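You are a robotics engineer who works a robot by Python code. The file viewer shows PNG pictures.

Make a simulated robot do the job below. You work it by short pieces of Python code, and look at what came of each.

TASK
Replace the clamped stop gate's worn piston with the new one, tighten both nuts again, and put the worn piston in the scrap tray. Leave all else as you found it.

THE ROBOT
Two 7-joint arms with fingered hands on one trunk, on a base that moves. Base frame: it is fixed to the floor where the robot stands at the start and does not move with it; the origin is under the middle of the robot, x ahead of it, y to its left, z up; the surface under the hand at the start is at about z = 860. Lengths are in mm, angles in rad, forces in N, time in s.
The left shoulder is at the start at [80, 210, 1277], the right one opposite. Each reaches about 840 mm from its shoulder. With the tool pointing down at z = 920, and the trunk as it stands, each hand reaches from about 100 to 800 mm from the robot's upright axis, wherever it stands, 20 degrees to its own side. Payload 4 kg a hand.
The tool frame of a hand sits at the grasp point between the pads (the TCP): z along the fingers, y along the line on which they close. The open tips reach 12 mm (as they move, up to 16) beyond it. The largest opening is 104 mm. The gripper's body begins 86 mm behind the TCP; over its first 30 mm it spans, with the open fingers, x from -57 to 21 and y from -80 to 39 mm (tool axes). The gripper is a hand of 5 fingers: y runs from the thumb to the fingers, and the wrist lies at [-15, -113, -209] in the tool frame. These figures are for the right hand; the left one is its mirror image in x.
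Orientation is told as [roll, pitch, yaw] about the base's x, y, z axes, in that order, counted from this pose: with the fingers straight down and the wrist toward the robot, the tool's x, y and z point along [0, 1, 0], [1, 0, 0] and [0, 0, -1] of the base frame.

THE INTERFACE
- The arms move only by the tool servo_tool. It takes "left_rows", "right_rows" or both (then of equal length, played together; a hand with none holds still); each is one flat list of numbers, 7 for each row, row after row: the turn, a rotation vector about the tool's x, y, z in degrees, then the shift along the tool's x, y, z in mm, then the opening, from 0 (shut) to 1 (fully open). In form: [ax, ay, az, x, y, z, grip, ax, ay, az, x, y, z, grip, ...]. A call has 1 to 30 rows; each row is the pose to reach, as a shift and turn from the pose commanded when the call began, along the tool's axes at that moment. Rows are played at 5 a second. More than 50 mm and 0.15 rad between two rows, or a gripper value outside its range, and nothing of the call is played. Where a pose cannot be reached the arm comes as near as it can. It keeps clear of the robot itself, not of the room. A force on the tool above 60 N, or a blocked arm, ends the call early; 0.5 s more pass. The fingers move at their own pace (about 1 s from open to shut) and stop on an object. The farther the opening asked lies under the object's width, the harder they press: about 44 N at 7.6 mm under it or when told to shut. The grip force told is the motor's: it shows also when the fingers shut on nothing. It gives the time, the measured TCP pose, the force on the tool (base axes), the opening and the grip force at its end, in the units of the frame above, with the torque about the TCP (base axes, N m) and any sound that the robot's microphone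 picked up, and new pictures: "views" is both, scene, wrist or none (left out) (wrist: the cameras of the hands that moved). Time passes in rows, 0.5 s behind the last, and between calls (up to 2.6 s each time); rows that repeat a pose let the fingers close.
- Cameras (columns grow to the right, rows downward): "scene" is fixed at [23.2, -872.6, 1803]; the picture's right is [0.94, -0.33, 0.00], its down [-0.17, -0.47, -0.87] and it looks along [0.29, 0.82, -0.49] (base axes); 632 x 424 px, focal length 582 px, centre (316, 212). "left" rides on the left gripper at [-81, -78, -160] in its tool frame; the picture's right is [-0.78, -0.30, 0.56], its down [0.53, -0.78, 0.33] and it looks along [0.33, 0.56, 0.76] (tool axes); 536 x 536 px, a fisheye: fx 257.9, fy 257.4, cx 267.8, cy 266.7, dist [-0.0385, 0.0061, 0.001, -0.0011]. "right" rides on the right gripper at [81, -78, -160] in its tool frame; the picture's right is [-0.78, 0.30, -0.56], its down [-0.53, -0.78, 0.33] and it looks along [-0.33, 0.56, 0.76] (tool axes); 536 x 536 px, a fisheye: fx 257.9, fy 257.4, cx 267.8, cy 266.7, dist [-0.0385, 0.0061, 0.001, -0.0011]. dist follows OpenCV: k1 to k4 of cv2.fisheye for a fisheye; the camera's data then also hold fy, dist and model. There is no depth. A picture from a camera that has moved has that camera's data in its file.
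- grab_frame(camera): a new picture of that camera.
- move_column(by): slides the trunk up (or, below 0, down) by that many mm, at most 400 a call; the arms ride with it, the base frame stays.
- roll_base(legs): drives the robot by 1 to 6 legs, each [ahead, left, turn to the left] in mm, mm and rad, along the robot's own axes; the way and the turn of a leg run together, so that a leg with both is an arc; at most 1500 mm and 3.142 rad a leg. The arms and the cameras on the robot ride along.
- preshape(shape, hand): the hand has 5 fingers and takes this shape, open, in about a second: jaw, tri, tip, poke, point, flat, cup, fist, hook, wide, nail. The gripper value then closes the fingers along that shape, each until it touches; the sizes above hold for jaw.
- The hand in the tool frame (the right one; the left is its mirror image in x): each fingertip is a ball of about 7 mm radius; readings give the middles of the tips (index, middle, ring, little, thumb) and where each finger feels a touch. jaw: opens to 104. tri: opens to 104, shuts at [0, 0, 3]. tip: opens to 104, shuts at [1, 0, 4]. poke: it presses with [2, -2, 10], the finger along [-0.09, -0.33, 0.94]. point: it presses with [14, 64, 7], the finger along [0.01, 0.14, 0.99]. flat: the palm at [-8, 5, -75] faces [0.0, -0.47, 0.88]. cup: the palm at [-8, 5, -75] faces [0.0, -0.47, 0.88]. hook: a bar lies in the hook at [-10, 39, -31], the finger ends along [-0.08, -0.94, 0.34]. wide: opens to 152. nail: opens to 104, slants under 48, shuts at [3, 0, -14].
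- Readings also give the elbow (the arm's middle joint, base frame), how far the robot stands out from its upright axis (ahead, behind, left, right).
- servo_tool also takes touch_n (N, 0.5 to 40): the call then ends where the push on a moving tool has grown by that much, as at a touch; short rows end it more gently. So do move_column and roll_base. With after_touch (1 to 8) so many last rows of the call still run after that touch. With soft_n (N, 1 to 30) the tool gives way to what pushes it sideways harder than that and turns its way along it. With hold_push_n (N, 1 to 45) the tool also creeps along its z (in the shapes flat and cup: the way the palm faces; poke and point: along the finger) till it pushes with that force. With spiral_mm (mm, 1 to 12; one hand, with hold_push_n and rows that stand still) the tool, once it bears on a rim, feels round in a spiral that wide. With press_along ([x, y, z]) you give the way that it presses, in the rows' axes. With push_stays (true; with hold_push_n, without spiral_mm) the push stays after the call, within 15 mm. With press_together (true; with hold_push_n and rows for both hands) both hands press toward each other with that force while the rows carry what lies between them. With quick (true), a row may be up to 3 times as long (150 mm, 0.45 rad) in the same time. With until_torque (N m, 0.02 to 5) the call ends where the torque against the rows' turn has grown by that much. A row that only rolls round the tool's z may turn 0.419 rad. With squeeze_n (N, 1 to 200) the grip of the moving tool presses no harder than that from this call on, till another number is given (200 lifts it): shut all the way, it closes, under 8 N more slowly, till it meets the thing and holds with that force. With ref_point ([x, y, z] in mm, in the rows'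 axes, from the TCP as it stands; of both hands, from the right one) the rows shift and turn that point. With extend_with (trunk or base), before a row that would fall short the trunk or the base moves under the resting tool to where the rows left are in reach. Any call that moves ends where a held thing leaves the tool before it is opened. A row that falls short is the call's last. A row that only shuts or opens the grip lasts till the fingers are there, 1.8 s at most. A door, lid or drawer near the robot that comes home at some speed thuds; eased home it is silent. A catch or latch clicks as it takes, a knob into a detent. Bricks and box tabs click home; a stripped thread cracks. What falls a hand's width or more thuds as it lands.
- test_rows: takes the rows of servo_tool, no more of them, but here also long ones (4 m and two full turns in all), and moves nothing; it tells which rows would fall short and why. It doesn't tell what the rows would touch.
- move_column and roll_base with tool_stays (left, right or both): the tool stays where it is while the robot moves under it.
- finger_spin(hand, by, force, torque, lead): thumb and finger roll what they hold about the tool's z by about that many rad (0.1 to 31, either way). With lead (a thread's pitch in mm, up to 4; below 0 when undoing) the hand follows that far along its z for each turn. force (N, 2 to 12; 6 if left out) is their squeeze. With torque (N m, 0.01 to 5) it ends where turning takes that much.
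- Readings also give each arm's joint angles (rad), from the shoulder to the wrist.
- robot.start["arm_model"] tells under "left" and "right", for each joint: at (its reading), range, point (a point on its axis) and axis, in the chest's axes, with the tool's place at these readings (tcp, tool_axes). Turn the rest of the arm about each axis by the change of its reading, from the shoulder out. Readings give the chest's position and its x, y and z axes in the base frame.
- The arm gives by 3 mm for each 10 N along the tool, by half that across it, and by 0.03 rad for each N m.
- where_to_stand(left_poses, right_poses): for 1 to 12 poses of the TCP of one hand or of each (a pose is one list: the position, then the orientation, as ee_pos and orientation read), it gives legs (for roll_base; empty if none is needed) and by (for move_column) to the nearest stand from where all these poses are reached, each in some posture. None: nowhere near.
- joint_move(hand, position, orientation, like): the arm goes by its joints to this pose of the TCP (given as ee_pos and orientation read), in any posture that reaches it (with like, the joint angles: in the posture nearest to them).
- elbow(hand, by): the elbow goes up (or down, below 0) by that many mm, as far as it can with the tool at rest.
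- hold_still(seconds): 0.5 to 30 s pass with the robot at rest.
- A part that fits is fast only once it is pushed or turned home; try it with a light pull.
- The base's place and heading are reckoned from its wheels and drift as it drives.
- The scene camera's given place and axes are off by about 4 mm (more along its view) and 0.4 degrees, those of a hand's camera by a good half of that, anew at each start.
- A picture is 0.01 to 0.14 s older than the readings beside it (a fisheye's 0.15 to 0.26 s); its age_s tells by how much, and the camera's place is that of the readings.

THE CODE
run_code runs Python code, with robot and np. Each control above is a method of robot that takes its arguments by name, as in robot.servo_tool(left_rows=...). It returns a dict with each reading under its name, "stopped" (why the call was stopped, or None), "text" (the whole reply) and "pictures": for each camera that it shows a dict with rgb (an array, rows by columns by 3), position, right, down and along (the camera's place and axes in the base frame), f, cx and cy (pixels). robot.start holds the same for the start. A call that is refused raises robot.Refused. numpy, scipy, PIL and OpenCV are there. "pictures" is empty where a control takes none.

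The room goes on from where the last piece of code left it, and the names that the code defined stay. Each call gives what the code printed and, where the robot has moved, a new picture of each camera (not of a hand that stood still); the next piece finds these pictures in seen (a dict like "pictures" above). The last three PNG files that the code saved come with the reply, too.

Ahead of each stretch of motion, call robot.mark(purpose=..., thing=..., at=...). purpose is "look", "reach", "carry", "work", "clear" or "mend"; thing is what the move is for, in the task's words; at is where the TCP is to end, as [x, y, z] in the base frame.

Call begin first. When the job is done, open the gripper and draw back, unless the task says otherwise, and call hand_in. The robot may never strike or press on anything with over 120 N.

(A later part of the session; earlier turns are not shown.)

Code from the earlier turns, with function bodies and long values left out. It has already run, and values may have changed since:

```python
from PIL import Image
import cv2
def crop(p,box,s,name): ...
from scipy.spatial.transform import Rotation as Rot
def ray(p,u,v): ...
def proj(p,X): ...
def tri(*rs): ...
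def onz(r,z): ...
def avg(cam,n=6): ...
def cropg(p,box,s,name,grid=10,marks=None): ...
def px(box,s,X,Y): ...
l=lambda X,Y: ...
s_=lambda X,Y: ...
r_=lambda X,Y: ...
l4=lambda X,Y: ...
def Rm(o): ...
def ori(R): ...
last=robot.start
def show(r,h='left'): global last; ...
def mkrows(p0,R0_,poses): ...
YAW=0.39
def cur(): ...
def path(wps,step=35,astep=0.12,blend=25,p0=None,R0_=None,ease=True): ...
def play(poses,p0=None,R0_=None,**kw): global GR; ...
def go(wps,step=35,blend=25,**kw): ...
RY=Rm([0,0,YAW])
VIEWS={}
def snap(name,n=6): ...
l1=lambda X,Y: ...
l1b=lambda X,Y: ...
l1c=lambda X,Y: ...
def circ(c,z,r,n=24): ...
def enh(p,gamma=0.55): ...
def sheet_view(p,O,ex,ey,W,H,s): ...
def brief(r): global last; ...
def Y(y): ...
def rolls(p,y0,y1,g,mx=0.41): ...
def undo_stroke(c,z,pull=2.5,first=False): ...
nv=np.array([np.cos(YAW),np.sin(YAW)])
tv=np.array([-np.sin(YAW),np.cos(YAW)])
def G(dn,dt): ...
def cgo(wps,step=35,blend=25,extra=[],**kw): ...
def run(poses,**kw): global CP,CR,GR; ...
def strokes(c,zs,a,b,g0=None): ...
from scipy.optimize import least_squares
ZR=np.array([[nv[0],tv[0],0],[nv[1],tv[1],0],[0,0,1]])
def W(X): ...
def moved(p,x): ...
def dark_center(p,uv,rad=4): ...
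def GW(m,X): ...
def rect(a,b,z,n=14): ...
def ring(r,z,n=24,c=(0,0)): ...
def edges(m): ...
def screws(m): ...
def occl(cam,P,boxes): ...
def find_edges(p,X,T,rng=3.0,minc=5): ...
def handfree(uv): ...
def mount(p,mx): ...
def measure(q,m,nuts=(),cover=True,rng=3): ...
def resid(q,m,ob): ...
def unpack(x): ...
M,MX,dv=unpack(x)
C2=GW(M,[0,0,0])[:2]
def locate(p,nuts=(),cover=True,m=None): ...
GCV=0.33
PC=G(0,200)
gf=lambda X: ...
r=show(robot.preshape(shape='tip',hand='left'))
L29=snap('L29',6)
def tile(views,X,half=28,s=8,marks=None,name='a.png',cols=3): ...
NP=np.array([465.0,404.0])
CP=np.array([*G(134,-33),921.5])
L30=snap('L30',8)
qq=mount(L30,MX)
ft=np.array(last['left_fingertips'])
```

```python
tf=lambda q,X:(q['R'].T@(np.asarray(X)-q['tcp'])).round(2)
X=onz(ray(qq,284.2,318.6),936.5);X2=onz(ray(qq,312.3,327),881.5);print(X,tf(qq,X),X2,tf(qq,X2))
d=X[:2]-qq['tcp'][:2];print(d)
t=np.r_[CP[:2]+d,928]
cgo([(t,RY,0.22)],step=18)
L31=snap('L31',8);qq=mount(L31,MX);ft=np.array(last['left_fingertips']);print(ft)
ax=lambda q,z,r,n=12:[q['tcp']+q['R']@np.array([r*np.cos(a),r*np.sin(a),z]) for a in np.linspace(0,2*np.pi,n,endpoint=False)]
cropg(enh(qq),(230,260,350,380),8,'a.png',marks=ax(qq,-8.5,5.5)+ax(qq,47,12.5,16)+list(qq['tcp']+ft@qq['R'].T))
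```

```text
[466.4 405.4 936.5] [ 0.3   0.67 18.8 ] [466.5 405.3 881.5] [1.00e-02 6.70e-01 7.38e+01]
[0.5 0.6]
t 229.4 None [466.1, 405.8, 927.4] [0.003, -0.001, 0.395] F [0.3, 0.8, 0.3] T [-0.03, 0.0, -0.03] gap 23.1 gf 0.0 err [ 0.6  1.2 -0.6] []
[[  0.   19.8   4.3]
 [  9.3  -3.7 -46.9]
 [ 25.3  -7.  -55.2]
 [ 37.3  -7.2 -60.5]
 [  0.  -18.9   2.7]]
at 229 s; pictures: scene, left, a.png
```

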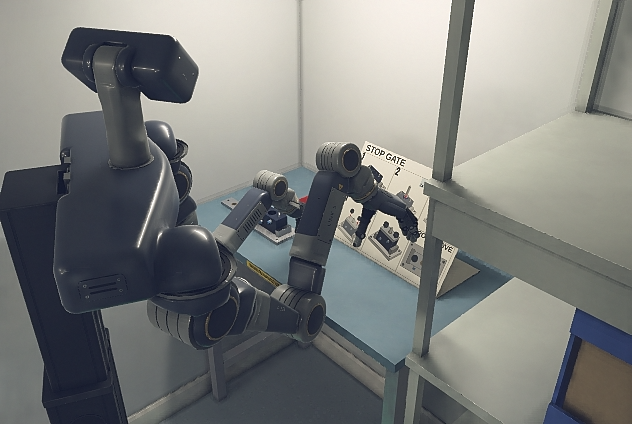

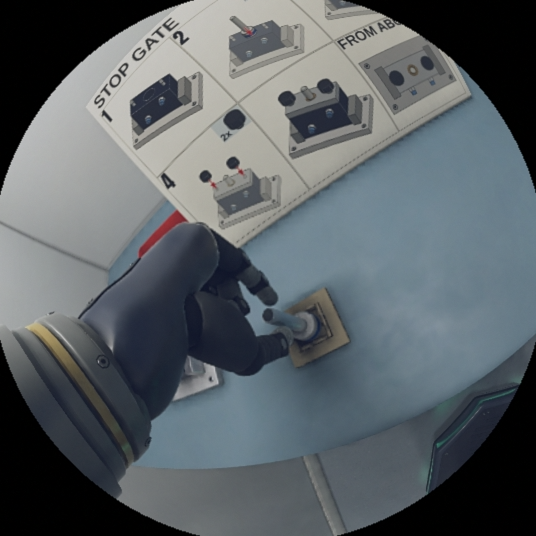

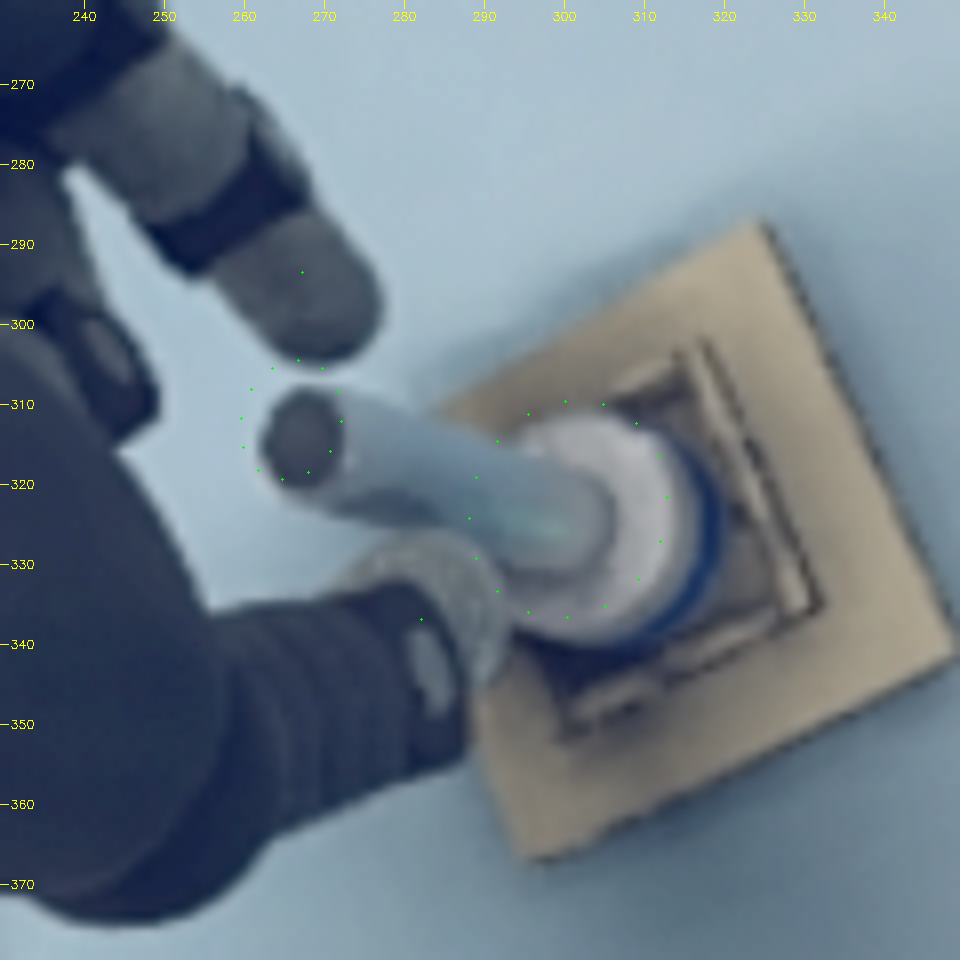

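```python
A=np.array([np.r_[p['R'].T@(p['position']-p['tcp']),Rot.from_matrix(p['R'].T@np.c_[p['right'],p['down'],p['along']]).as_rotvec()] for p in VIEWS.values()])
print(np.median(A,0).round(4),A.std(0).round(4),A[-1].round(4))
g=robot.grab_frame(camera='left');print(g['text'][:300])
camT=np.median(A,0); RCT=Rot.from_rotvec(camT[3:]).as_matrix()
def retool(p):
    Rc=Rot.from_matrix(np.c_[p['right'],p['down'],p['along']]).as_matrix(); p['R']=Rc@RCT.T; p['tcp']=p['position']-p['R']@camT[:3]; return p
def snap(name,n=6):
    p=retool(avg('left',n)); VIEWS[name]=p; return p
for p in VIEWS.values(): retool(p)
qq=mount(L31,MX);print(qq['tcp'],ori(qq['R']))
cropg(enh(qq),(230,260,350,380),8,'a.png',marks=ax(qq,-8.5,5.5)+ax(qq,47,12.5,16)+list(qq['tcp']+ft@qq['R'].T))
X=onz(ray(qq,267.3,314.5),936.5);X2=onz(ray(qq,301.5,325.3),881.5);print(X,tf(qq,X),X2,tf(qq,X2))
for k,cv in (('L18',True),('L23',False),('L24',False)): locate(VIEWS[k],cover=cv)
```

```text
[ -80.0625  -77.3889 -159.3788   -0.6736   -0.671    -2.5061] [0.7777 0.8904 0.7842 0.0016 0.0019 0.0012] [ -80.0066  -78.358  -159.1192   -0.6723   -0.6698   -2.5071]
taken
[465.03506525 405.29232389 926.97928473] [2.06621656e-03 9.96937883e-05 3.95428793e-01]
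[463.9 403.9 936.5] [-0.83 -1.58 -9.52] [463.7 404.1 881.5] [-0.68 -1.69 45.48]
true tcp [417.1 601.1 932.4] ori [ 0.0009 -0.0051  0.3945] gate frame [-2.000e-01 -3.000e-01  9.324e+02] minus cmd [-48.4 196.5   4.4] n 72 med 0.19
true tcp [417.1 601.3 945.2] ori [ 0.0055 -0.0014  0.3949] gate frame [-2.000e-01 -1.000e-01  9.452e+02] minus cmd [-48.4 196.7  17.2] n 63 med 0.19
true tcp [ 416.9  600.9 1002.9] ori [7.000e-03 1.000e-04 3.944e-01] gate frame [-5.0000e-01 -4.0000e-01  1.0029e+03] minus cmd [-48.6 196.3  74.9] n 73 med 0.15
at 229 s; pictures: a.png
```

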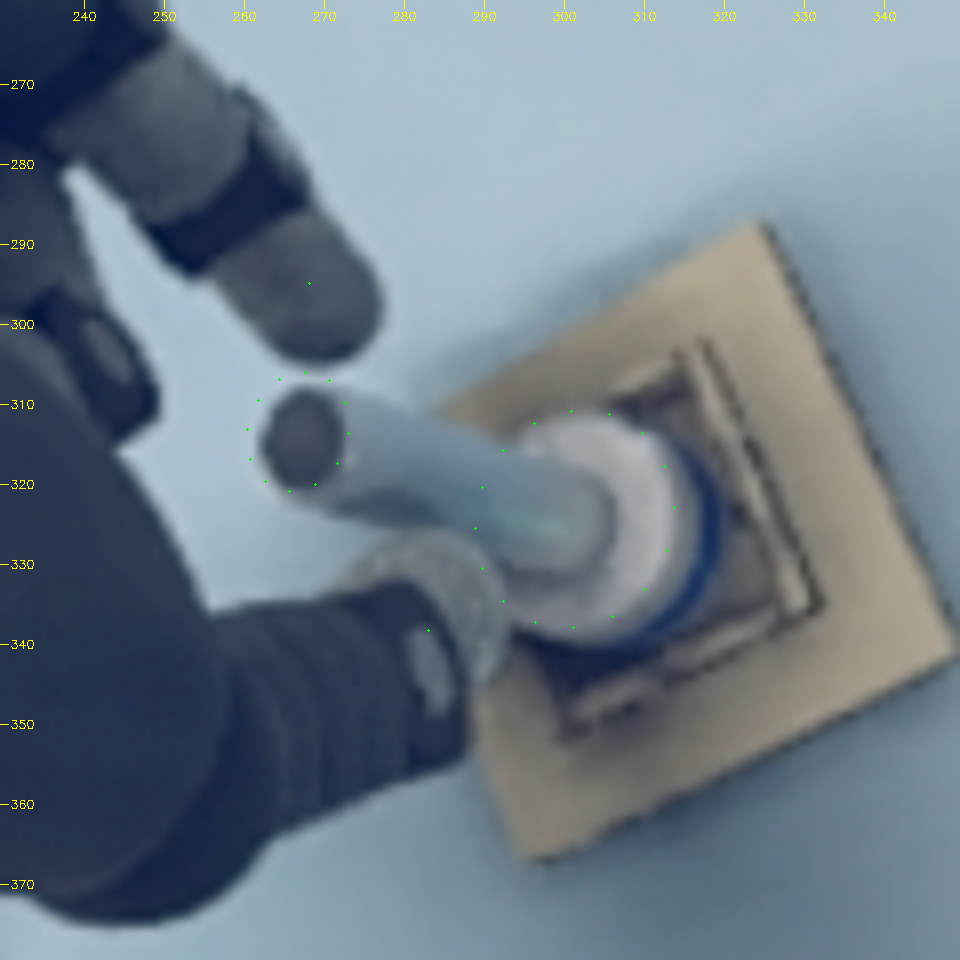

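```python
p=CP+np.r_[-0.5*tv-0.7*nv,0]
GP=0.0
r=run([(p,RY,0.17),(p,RY,GP),(p,RY,GP)],squeeze_n=12)
print(r['left_fingertips'])
L32=snap('L32',8)
robot.mark(purpose='carry',thing='new piston',at=[*C2,948])
r=run([(p+[0,0,dz],RY,GP) for dz in (4,11,20,32)])
L33=snap('L33',8);qq=mount(L33,MX);ft=np.array(last['left_fingertips']);print(ft)
cropg(enh(mount(L32,MX)),(230,260,350,380),8,'b.png',marks=ax(mount(L32,MX),-9.5,5.5)+ax(mount(L32,MX),45.5,12.5,16))
cropg(enh(qq),(230,260,350,380),8,'a.png',marks=ax(qq,-9.5,5.5)+ax(qq,45.5,12.5,16)+list(qq['tcp']+ft@qq['R'].T))
```

```text
t 231.1 None [466.1, 405.9, 927.5] [0.003, -0.001, 0.395] F [-0.2, 0.37, -0.29] T [0.01, -0.03, 0.02] gap 9.3 gf 12.1 err [ 1.1  2.  -0.5] ['left_touch: [[-0.3, 6.3, 4.1], -, -, -, [-1.2, -5.9, 2.1]]']
[[-0.9, 9.7, 3.7], [8.5, -4.4, -52.8], [25.8, -7.2, -60.8], [36.2, -8.3, -66.5], [-0.2, -12.3, 1.2]]
t 232.4 None [466.5, 405.8, 959.9] [0.003, -0.001, 0.395] F [0.0, 0.5, -1.2] T [-0.05, 0.02, 0.0] gap 8.4 gf 12.0 err [ 1.5  1.9 -0.1] ['left_touch: [[0.3, 5.8, 4.6], -, -, -, [-0.9, -6.3, 3.1]]']
[[ -0.9   9.7   3.7]
 [  8.4  -3.2 -58.7]
 [ 24.6  -4.3 -65.9]
 [ 36.4  -6.1 -70.1]
 [  0.2 -10.7   2.9]]
at 232 s; pictures: scene, left, b.png, a.png
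```

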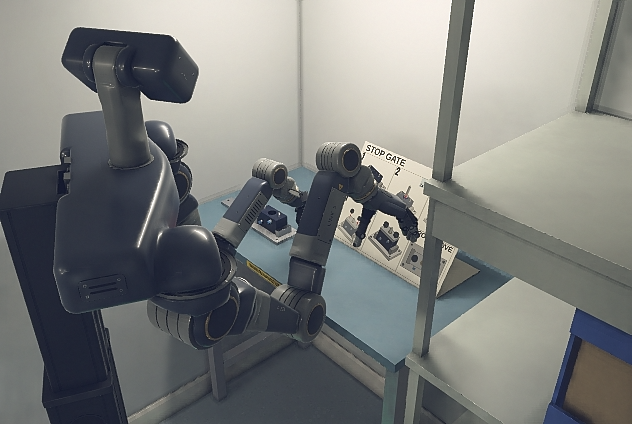

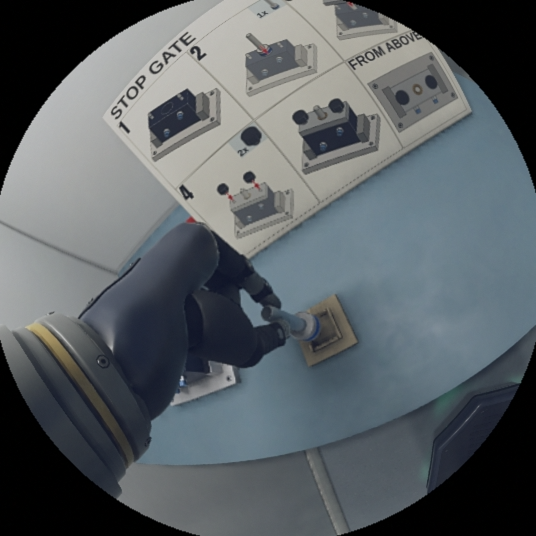

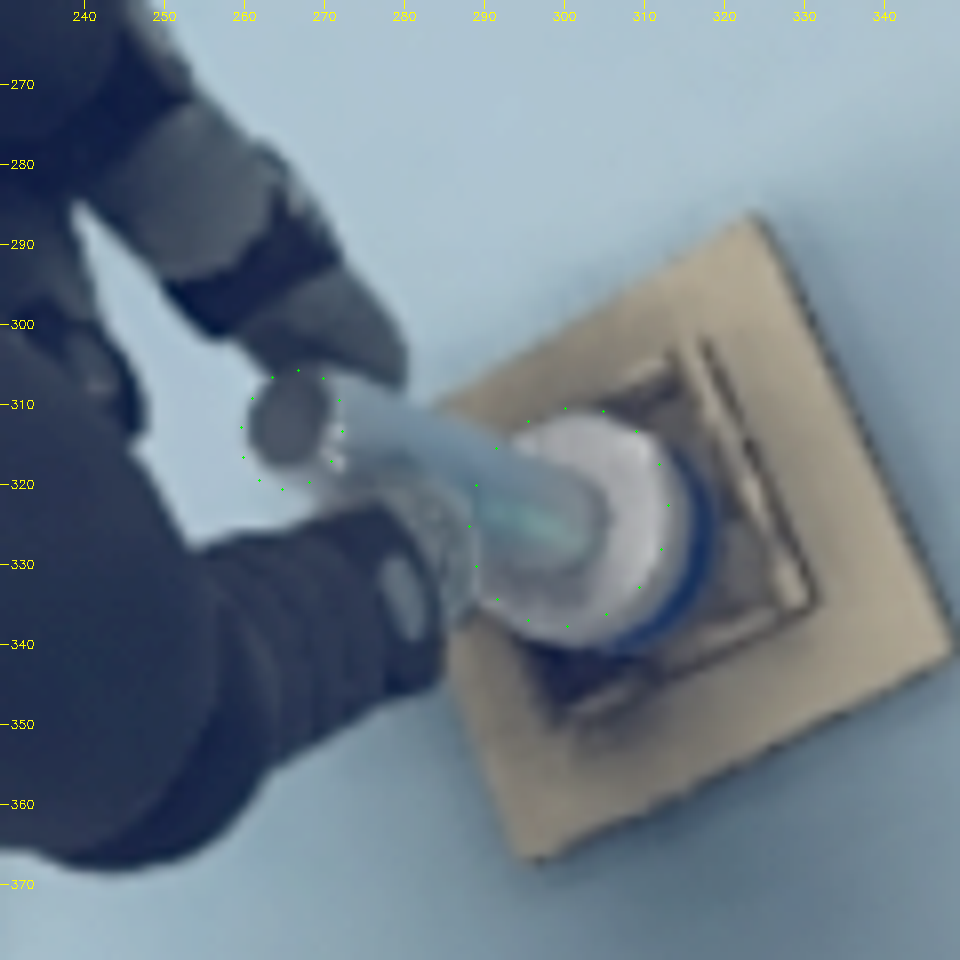

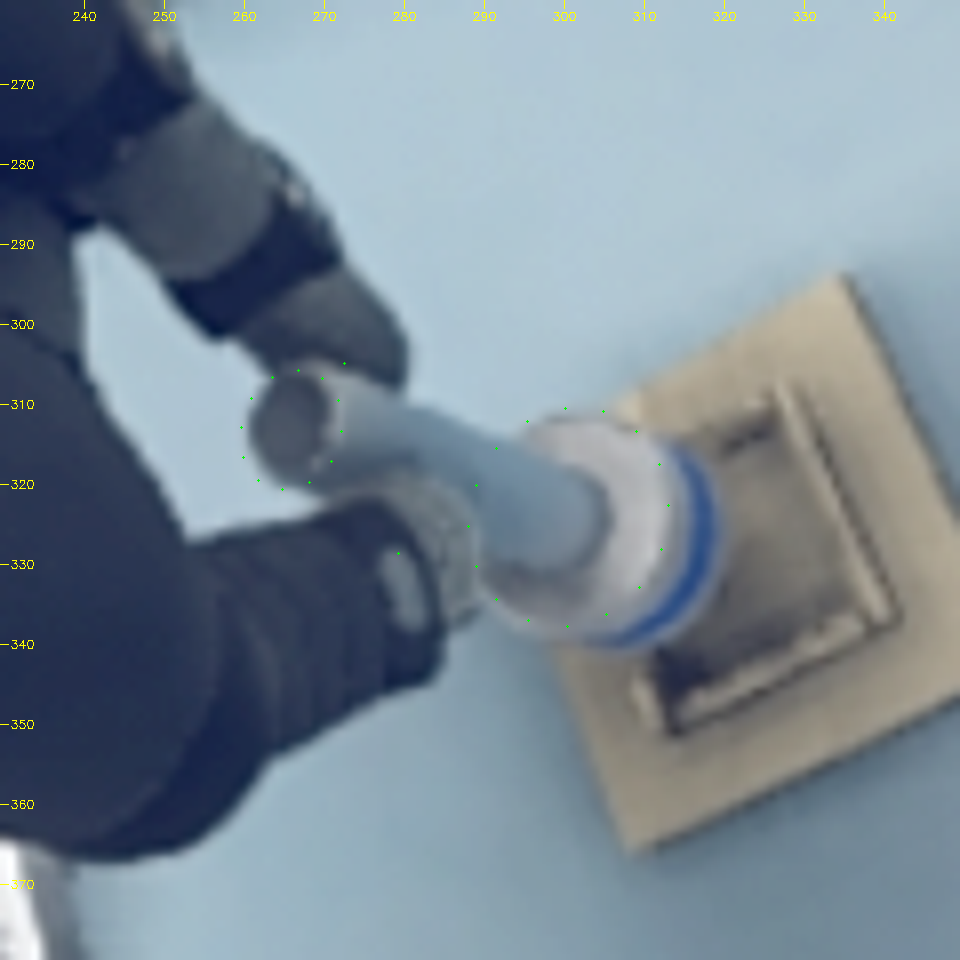

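```python
cgo([((*(NP+[-6,22]),1012),RY,GP),((*(C2-25*tv),1018),RY,GP),((*C2,1012),RY,GP),((*C2,995),RY,GP)],step=30,blend=25)
L34=snap('L34',10);q=locate(L34,cover=False)
cropg(enh(q),(240,270,370,390),8,'a.png',marks=ax(q,-9.5,5.5)+ax(q,45.5,12.5,16)+list(GW(M,ring(13,923)[0])))
cropg(enh(q),(240,270,370,390),8,'b.png')
```

```text
t 234.8 None [417.4, 602.6, 997.1] [0.003, -0.001, 0.395] F [1.0, -0.4, 0.1] T [-0.03, -0.04, 0.01] gap 8.3 gf 12.6 err [0.2 1.1 2.1] ['left_touch: [[0.0, 5.1, 4.2], -, -, -, [-0.8, -6.1, 3.1]]']
true tcp [417.5 602.1 996. ] ori [0.0061 0.0005 0.3946] gate frame [5.00e-01 5.00e-01 9.96e+02] minus cmd [0.3 0.6 1. ] n 75 med 0.18
at 235 s; pictures: scene, left, a.png, b.png
```

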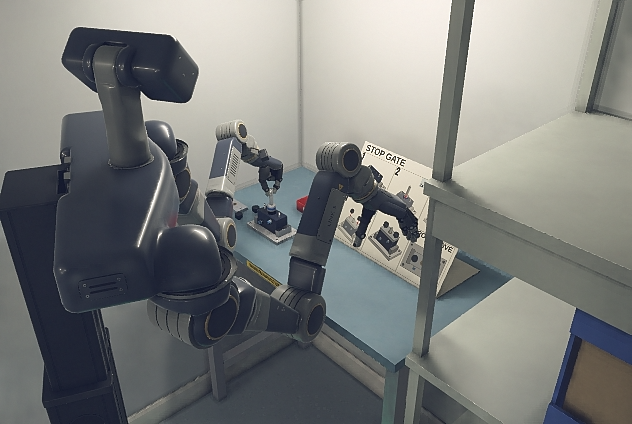

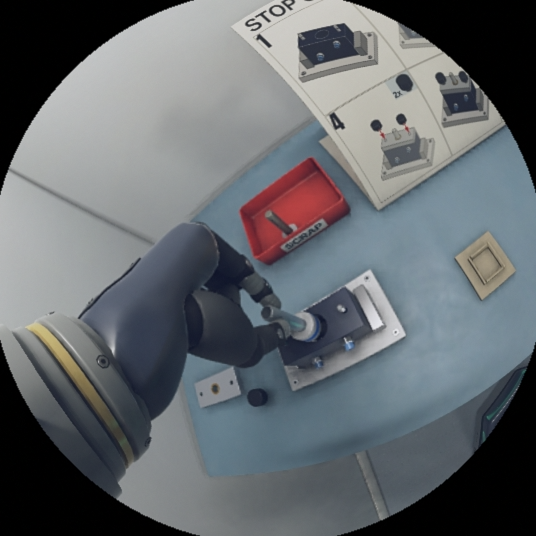

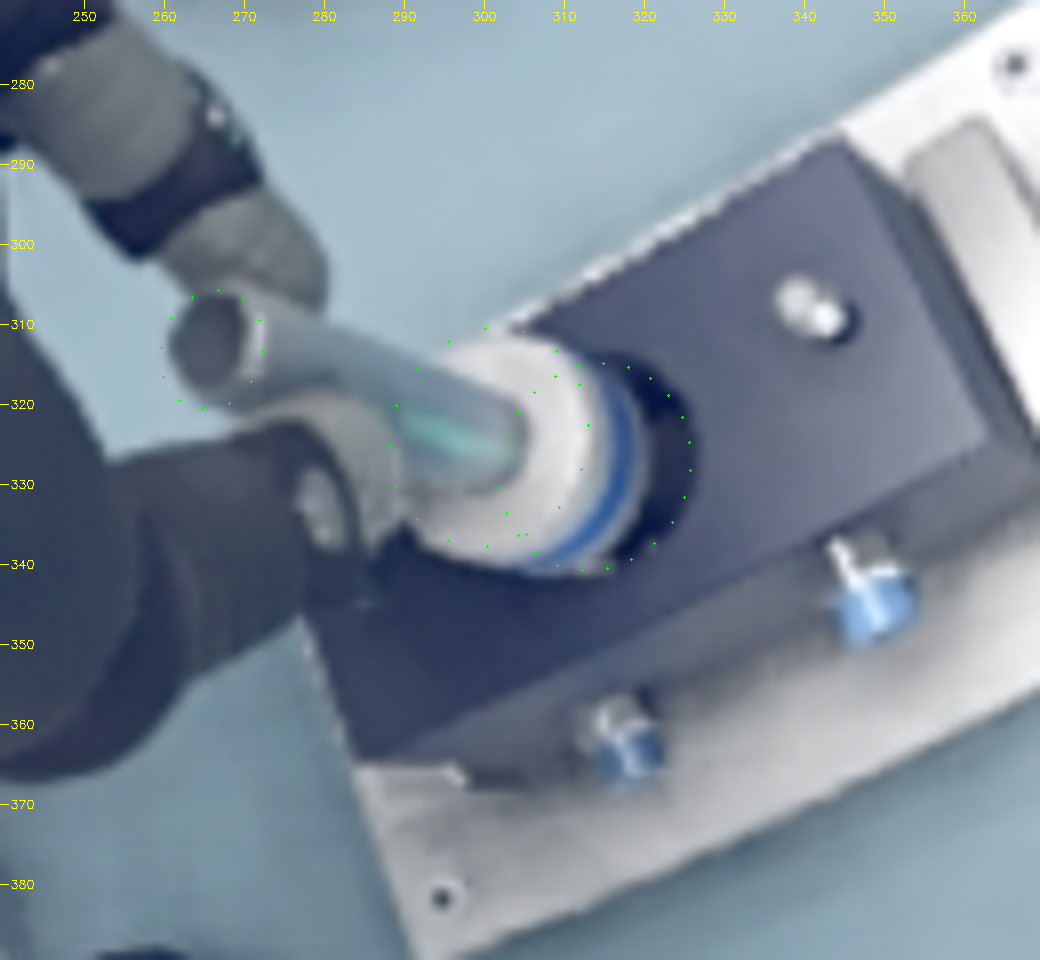

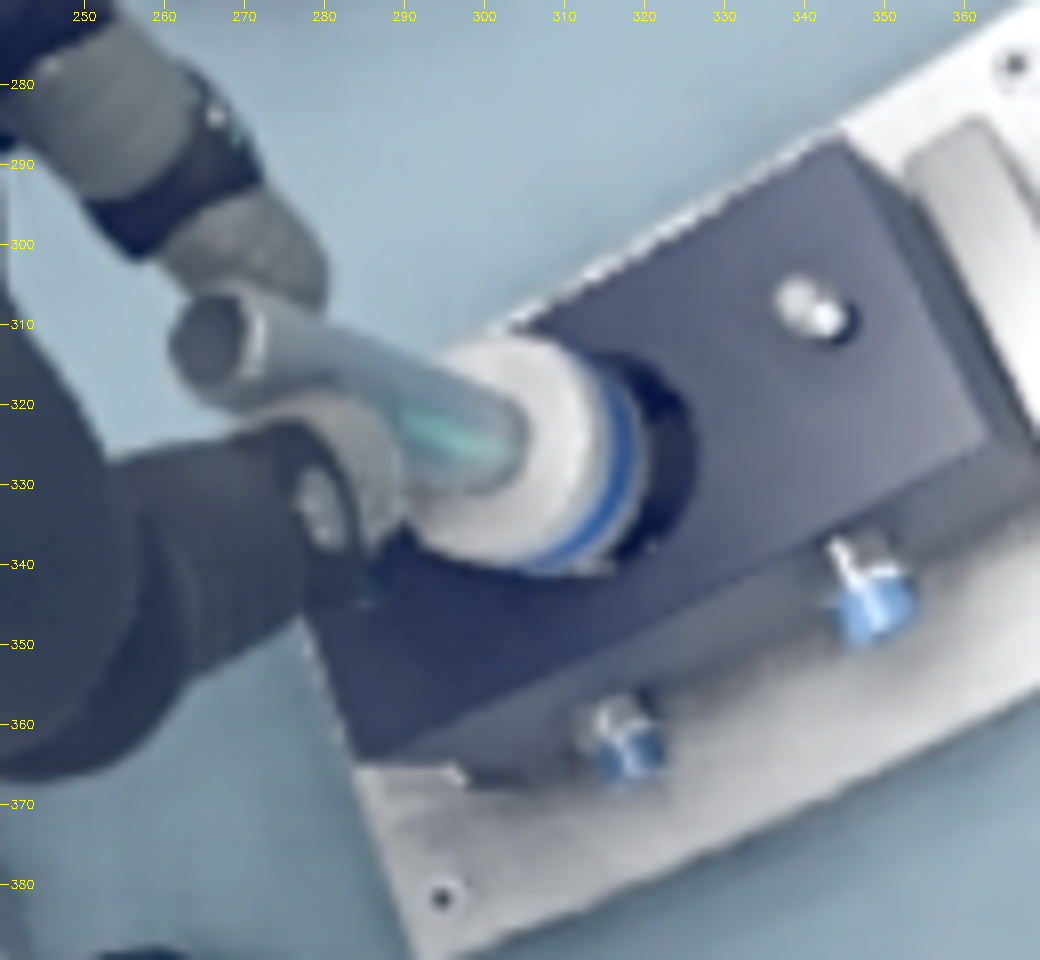

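```python
X=onz(ray(q,300.8,325.1),996-45.5);print(((X-[*C2,0])@ZR).round(1))
c=CP[:2]+0.5*nv-0.7*tv
zs=[992,989,986,983,979,974,969,964,959,954,950,947,944,941]
r=run([((*c,z),RY,GP) for z in zs],touch_n=4)
L35=snap('L35',10);q=locate(L35,cover=False)
cropg(enh(q),(240,270,370,390),8,'a.png',marks=ax(q,-9.5,5.5)+list(GW(M,ring(13,923)[0])))
```

```text
[-7.000e-01  6.000e-01  9.505e+02]
t 238.2 stopped in row 14 (left hand): the force on the tool changed by as much as was asked; the commanded pose now lies on the row's line, as far along as the tool got [418.5, 602.5, 948.0] [0.003, -0.001, 0.395] F [-1.0, -1.6, -0.1] T [-0.01, 0.03, 0.0] gap 8.9 gf 12.1 err [0.6 1.5 0. ] ['left_touch: [[-1.6, 6.9, 3.7], -, -, -, [-1.4, -6.0, 2.6]]', "stopped in row 14 (left hand): the force on the tool changed by as much as was asked; the commanded pose now lies on the row's line, as far along as the tool got"]
true tcp [419.  601.9 947.8] ori [ 0.0062 -0.0011  0.3959] gate frame [ 1.800e+00 -3.000e-01  9.478e+02] minus cmd [ 1.1  0.9 -0.2] n 65 med 0.14
at 238 s; pictures: scene, left, a.png
```

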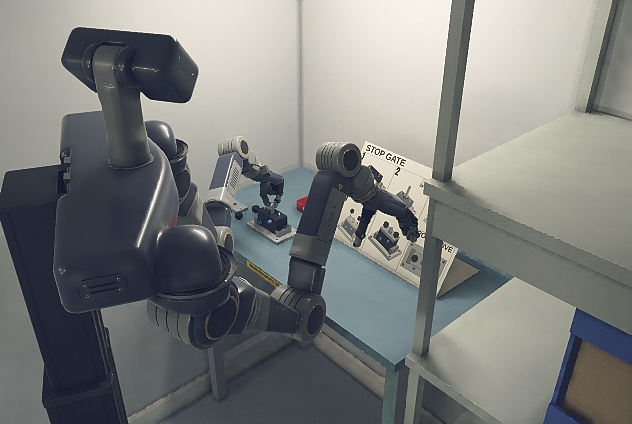

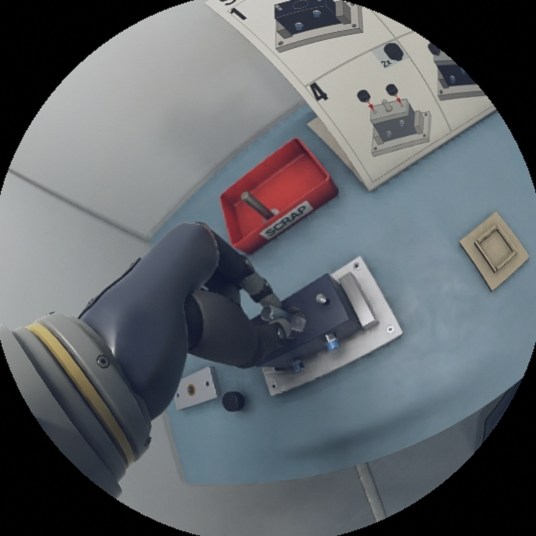

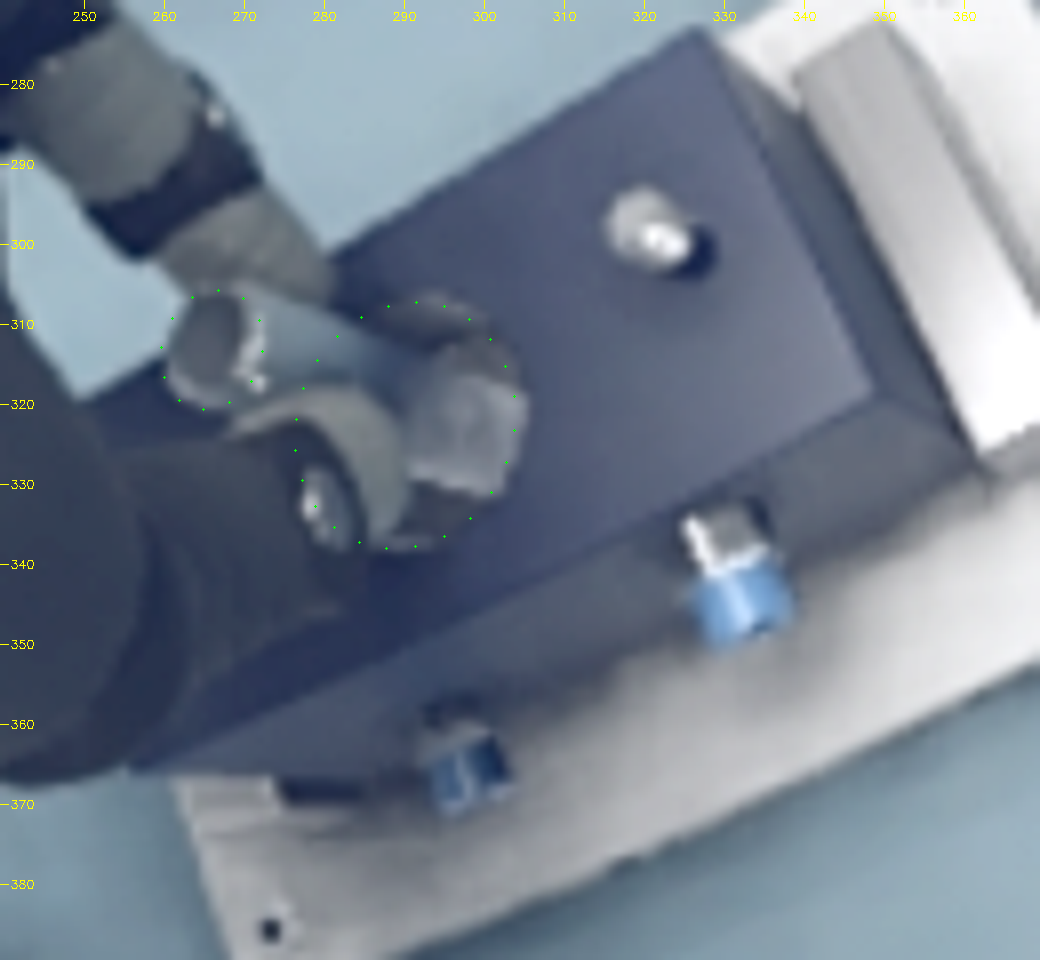

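```python
robot.mark(purpose='clear',thing='new piston',at=[*C2,980])
CP=q['tcp'].copy()
p=CP+np.r_[-1.0*nv,0]
run([(p,RY,0.2),(p+[0,0,8],RY,0.27),(p+[0,0,30],RY,0.33)])
L36=snap('L36',10);q=locate(L36,cover=False)
cropg(enh(q),(250,270,370,380),8,'a.png',marks=list(GW(M,ring(5.5,957)[0]))+list(GW(M,ring(13.5,923)[0])))
CP=q['tcp'].copy()
robot.mark(purpose='reach',thing='cover plate',at=[*PC,872])
cgo([((*G(0,140),975),RY,0.5),((*PC,935),RY,0.56),((*PC,895),RY,0.56)],blend=35)
L37=snap('L37',10);qq=mount(L37,MX)
def cov_edges(x,z):
    P,T=rect(M['cn'],M['ct'],z);P2,T2=ring(M['rb'],z);P=np.r_[P,P2];T=np.r_[T,T2]
    Rr=Rot.from_euler('z',x[2]).as_matrix(); return P@Rr.T+[x[0],x[1],0],T@Rr.T
def fit_cover(qq,x0,z,freez=True):
    x=np.r_[x0,z]
    for rng in (4,2.5,1.5):
        P,T=cov_edges(x,x[3]); e,n,ok=find_edges(qq,P,T,rng); ok&=handfree(e)|(np.arange(len(e))>=56)
        f=lambda x:np.r_[((proj(qq,cov_edges(x,x[3])[0])-e)*n).sum(1)[ok]/.4,(x[3]-z)/(1.0 if freez else .01)]
        s=least_squares(f,x,loss='cauchy',x_scale=[1,1,.01,1]);x=s.x
    print('cover',x.round(3),'n',ok.sum(),'med',np.median(abs(s.fun)).round(2)*.4,'in tool',tf(qq,[x[0],x[1],x[3]]),'dyaw',round(x[2]-ori(qq['R'])[2],4)); return x
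xc=fit_cover(qq,[*PC,YAW],870.3)
cropg(enh(qq),(220,240,380,390),6,'b.png',marks=cov_edges(xc,xc[3])[0]);print(qq['tcp'])
```

```text
t 239.2 None [418.2, 601.2, 977.9] [0.003, -0.001, 0.395] F [-0.3, -0.5, -0.3] T [0.0, 0.02, 0.01] gap 24.9 gf 0.1 err [ 0.1 -0.3  0.1] []
true tcp [418.2 600.9 977. ] ori [0.0062 0.0018 0.3951] gate frame [ 7.00e-01 -9.00e-01  9.77e+02] minus cmd [ 0.2 -0.6 -0.9] n 75 med 0.22
t 242.2 None [340.2, 786.2, 896.4] [0.003, -0.001, 0.395] F [0.2, 0.5, -0.4] T [0.03, 0.0, 0.01] gap 56.1 gf 0.0 err [0.1 1.  1.4] []
cover [3.40424e+02 7.84126e+02 3.86000e-01 8.71356e+02] n 52 med 0.11599999999999999 in tool [-0.68 -0.08 25.19] dyaw -0.0075
[340.2631839  784.69329404 896.5433444 ]
at 242 s; pictures: scene, left, a.png, b.png
```

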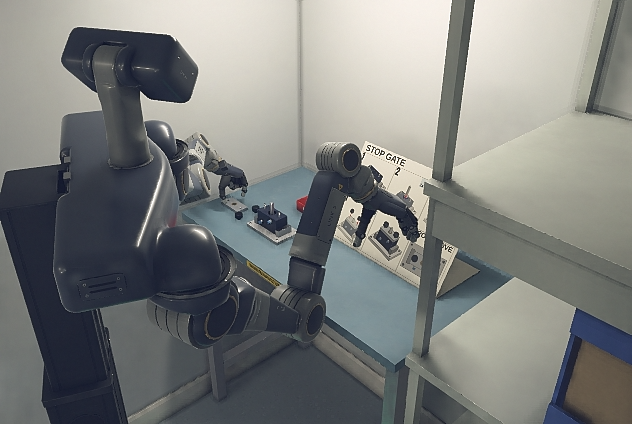

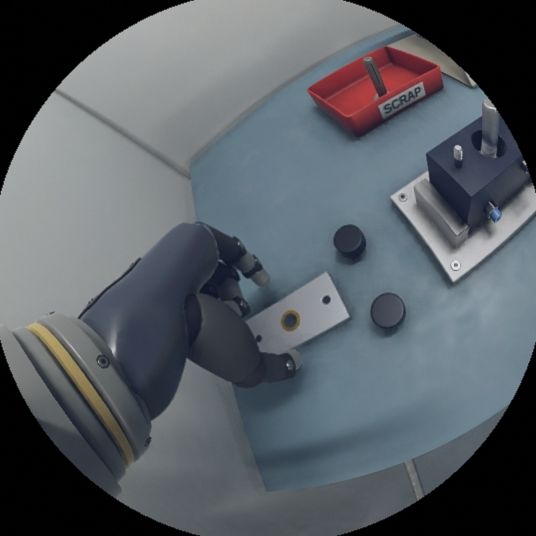

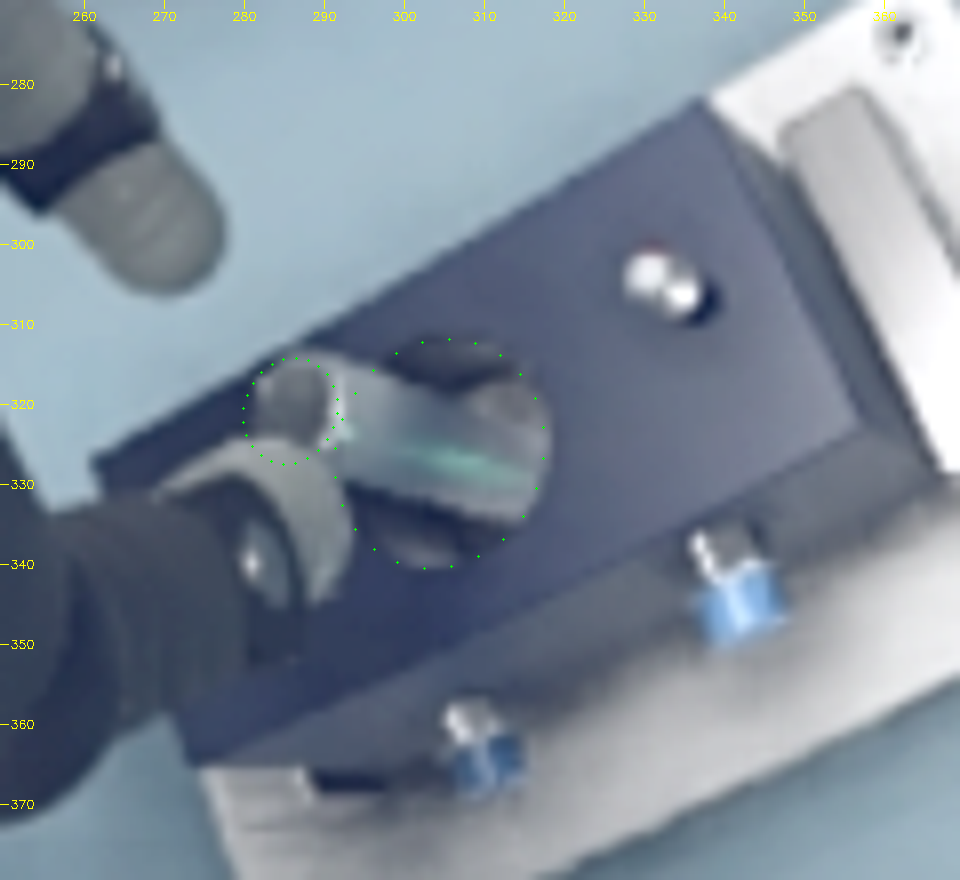

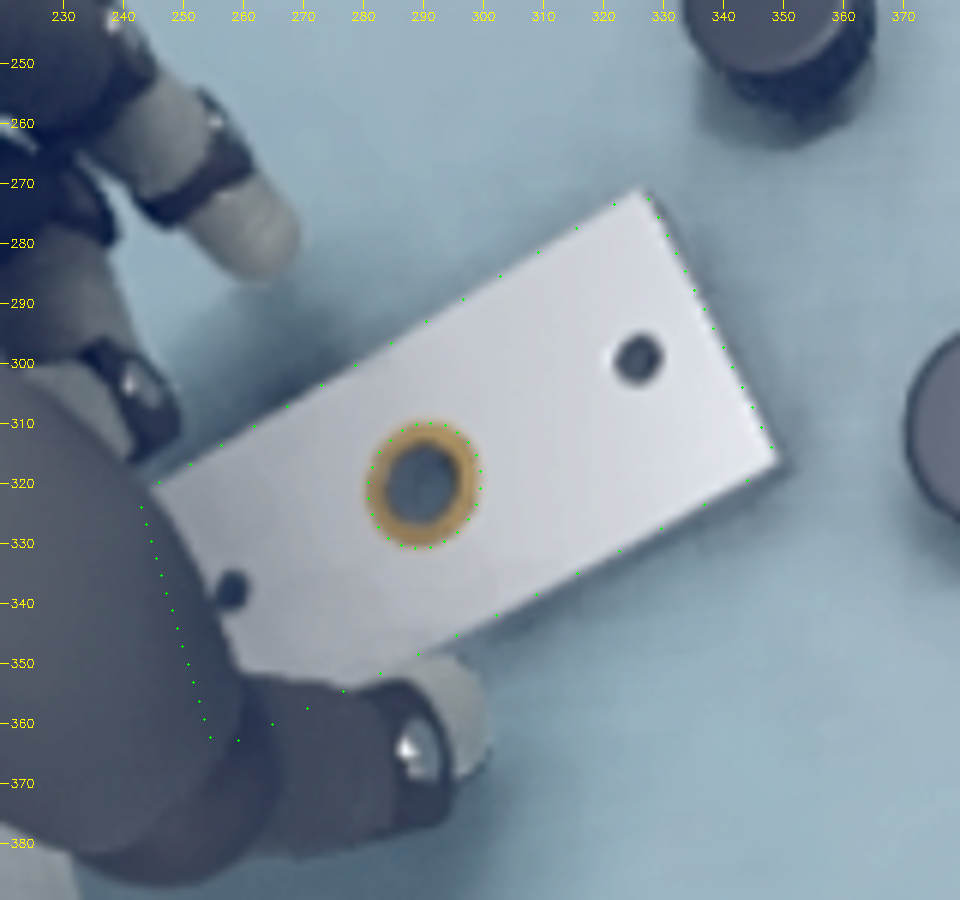

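```python
c=CP[:2]+(xc[:2]-qq['tcp'][:2]); z0=CP[2]; RC=Y(YAW-0.006)
r=run([((*c,z0-d),RC,0.53) for d in (5,10,15,19,22,24,26)],touch_n=2)
print(r['left_fingertips'])
p=CP+[0,0,0.3]
r=run([(p,RC,0.46),(p,RC,GCV),(p,RC,GCV),(p,RC,GCV)],squeeze_n=15)
print(r['left_fingertips'])
L38=snap('L38',8);qq=mount(L38,MX)
xc=fit_cover(qq,[*qq['tcp'][:2],YAW],qq['tcp'][2]-1)
cropg(enh(qq),(220,240,380,390),6,'b.png',marks=cov_edges(xc,xc[3])[0]);print(qq['tcp'])
```

```text
t 244.5 stopped in row 7 (left hand): the force on the tool changed by as much as was asked; the commanded pose now lies on the row's line, as far along as the tool got [339.9, 785.5, 871.1] [0.003, 0.0, 0.385] F [-0.4, 1.3, 1.1] T [-0.01, -0.02, 0.0] gap 55.5 gf 0.1 err [-0.3  0.9  0. ] ['left_touch: [[-3.0, 38.1, 12.1], -, -, -, -]', "stopped in row 7 (left hand): the force on the tool changed by as much as was asked; the commanded pose now lies on the row's line, as far along as the tool got"]
[[-0.3, 34.5, 3.0], [7.9, -4.0, -47.4], [26.1, -7.3, -56.3], [36.2, -7.9, -62.0], [-0.9, -35.8, 2.7]]
t 245.8 None [339.7, 785.3, 871.3] [0.004, 0.002, 0.385] F [0.53, 0.05, 2.12] T [-0.02, -0.01, 0.03] gap 39.1 gf 15.0 err [-0.5  0.7 -0.1] ['left_touch: [[-0.3, 22.5, 3.9], -, -, -, [0.4, -21.2, 3.3]]']
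[[-1.1, 27.5, 4.1], [9.0, -4.1, -56.6], [25.4, -6.9, -63.5], [35.7, -6.6, -68.1], [0.1, -25.7, 3.4]]
cover [3.39407e+02 7.86795e+02 3.76000e-01 8.71720e+02] n 48 med 0.124 in tool [0.2  1.19 0.87] dyaw -0.01
[338.38190604 786.15413275 872.58947574]
at 246 s; pictures: scene, left, b.png
```

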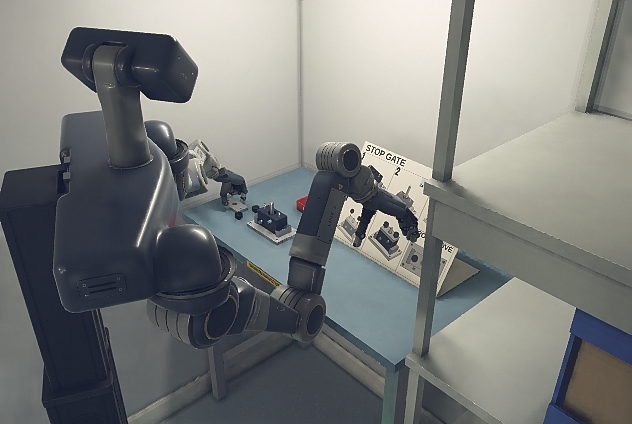

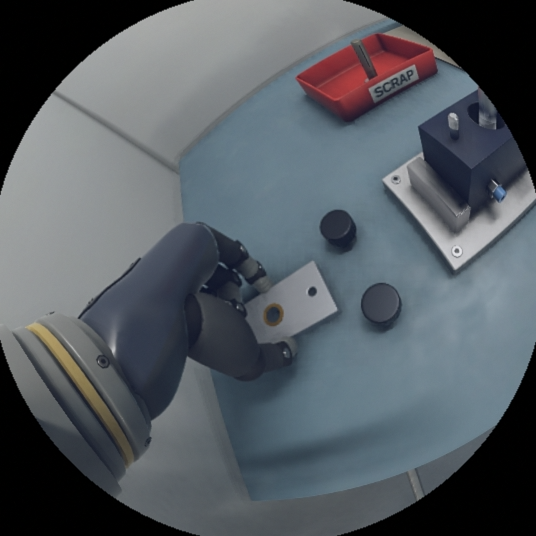

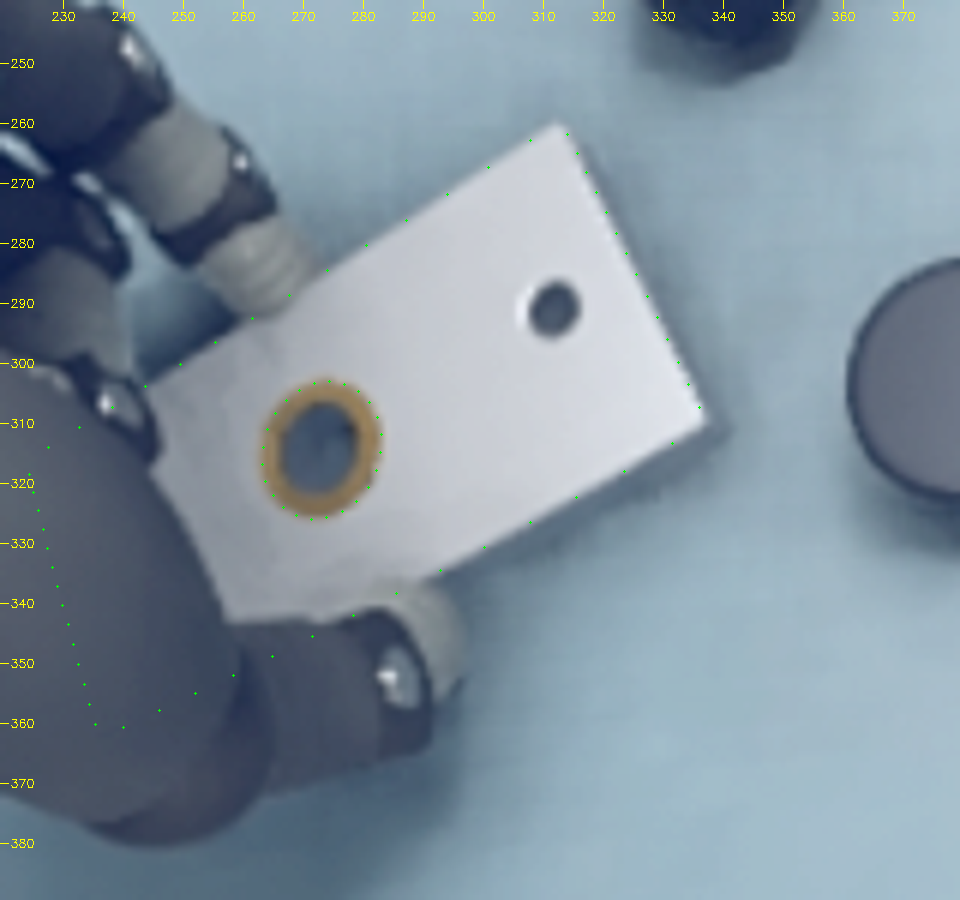

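```python
robot.mark(purpose='carry',thing='cover plate',at=[*C2,934])
c=C2-1.2*nv
cgo([((*CP[:2],925),RC,GCV),((*G(0,150),982),RY,GCV),((*(c+15*tv),985),Y(YAW+.005),GCV),((*c,974),Y(YAW+.005),GCV)],step=30,blend=30)
L39=snap('L39',10)
cropg(enh(L39),(220,240,410,400),6,'a.png')
```

```text
t 248.6 None [416.5, 601.2, 974.5] [0.006, 0.0, 0.394] F [0.2, 0.2, -1.2] T [-0.02, -0.01, 0.0] gap 38.2 gf 15.3 err [0.4 0.2 0.5] ['left_touch: [[0.8, 22.0, 3.8], -, -, -, [-0.5, -20.2, 3.0]]']
at 249 s; pictures: scene, left, a.png
```

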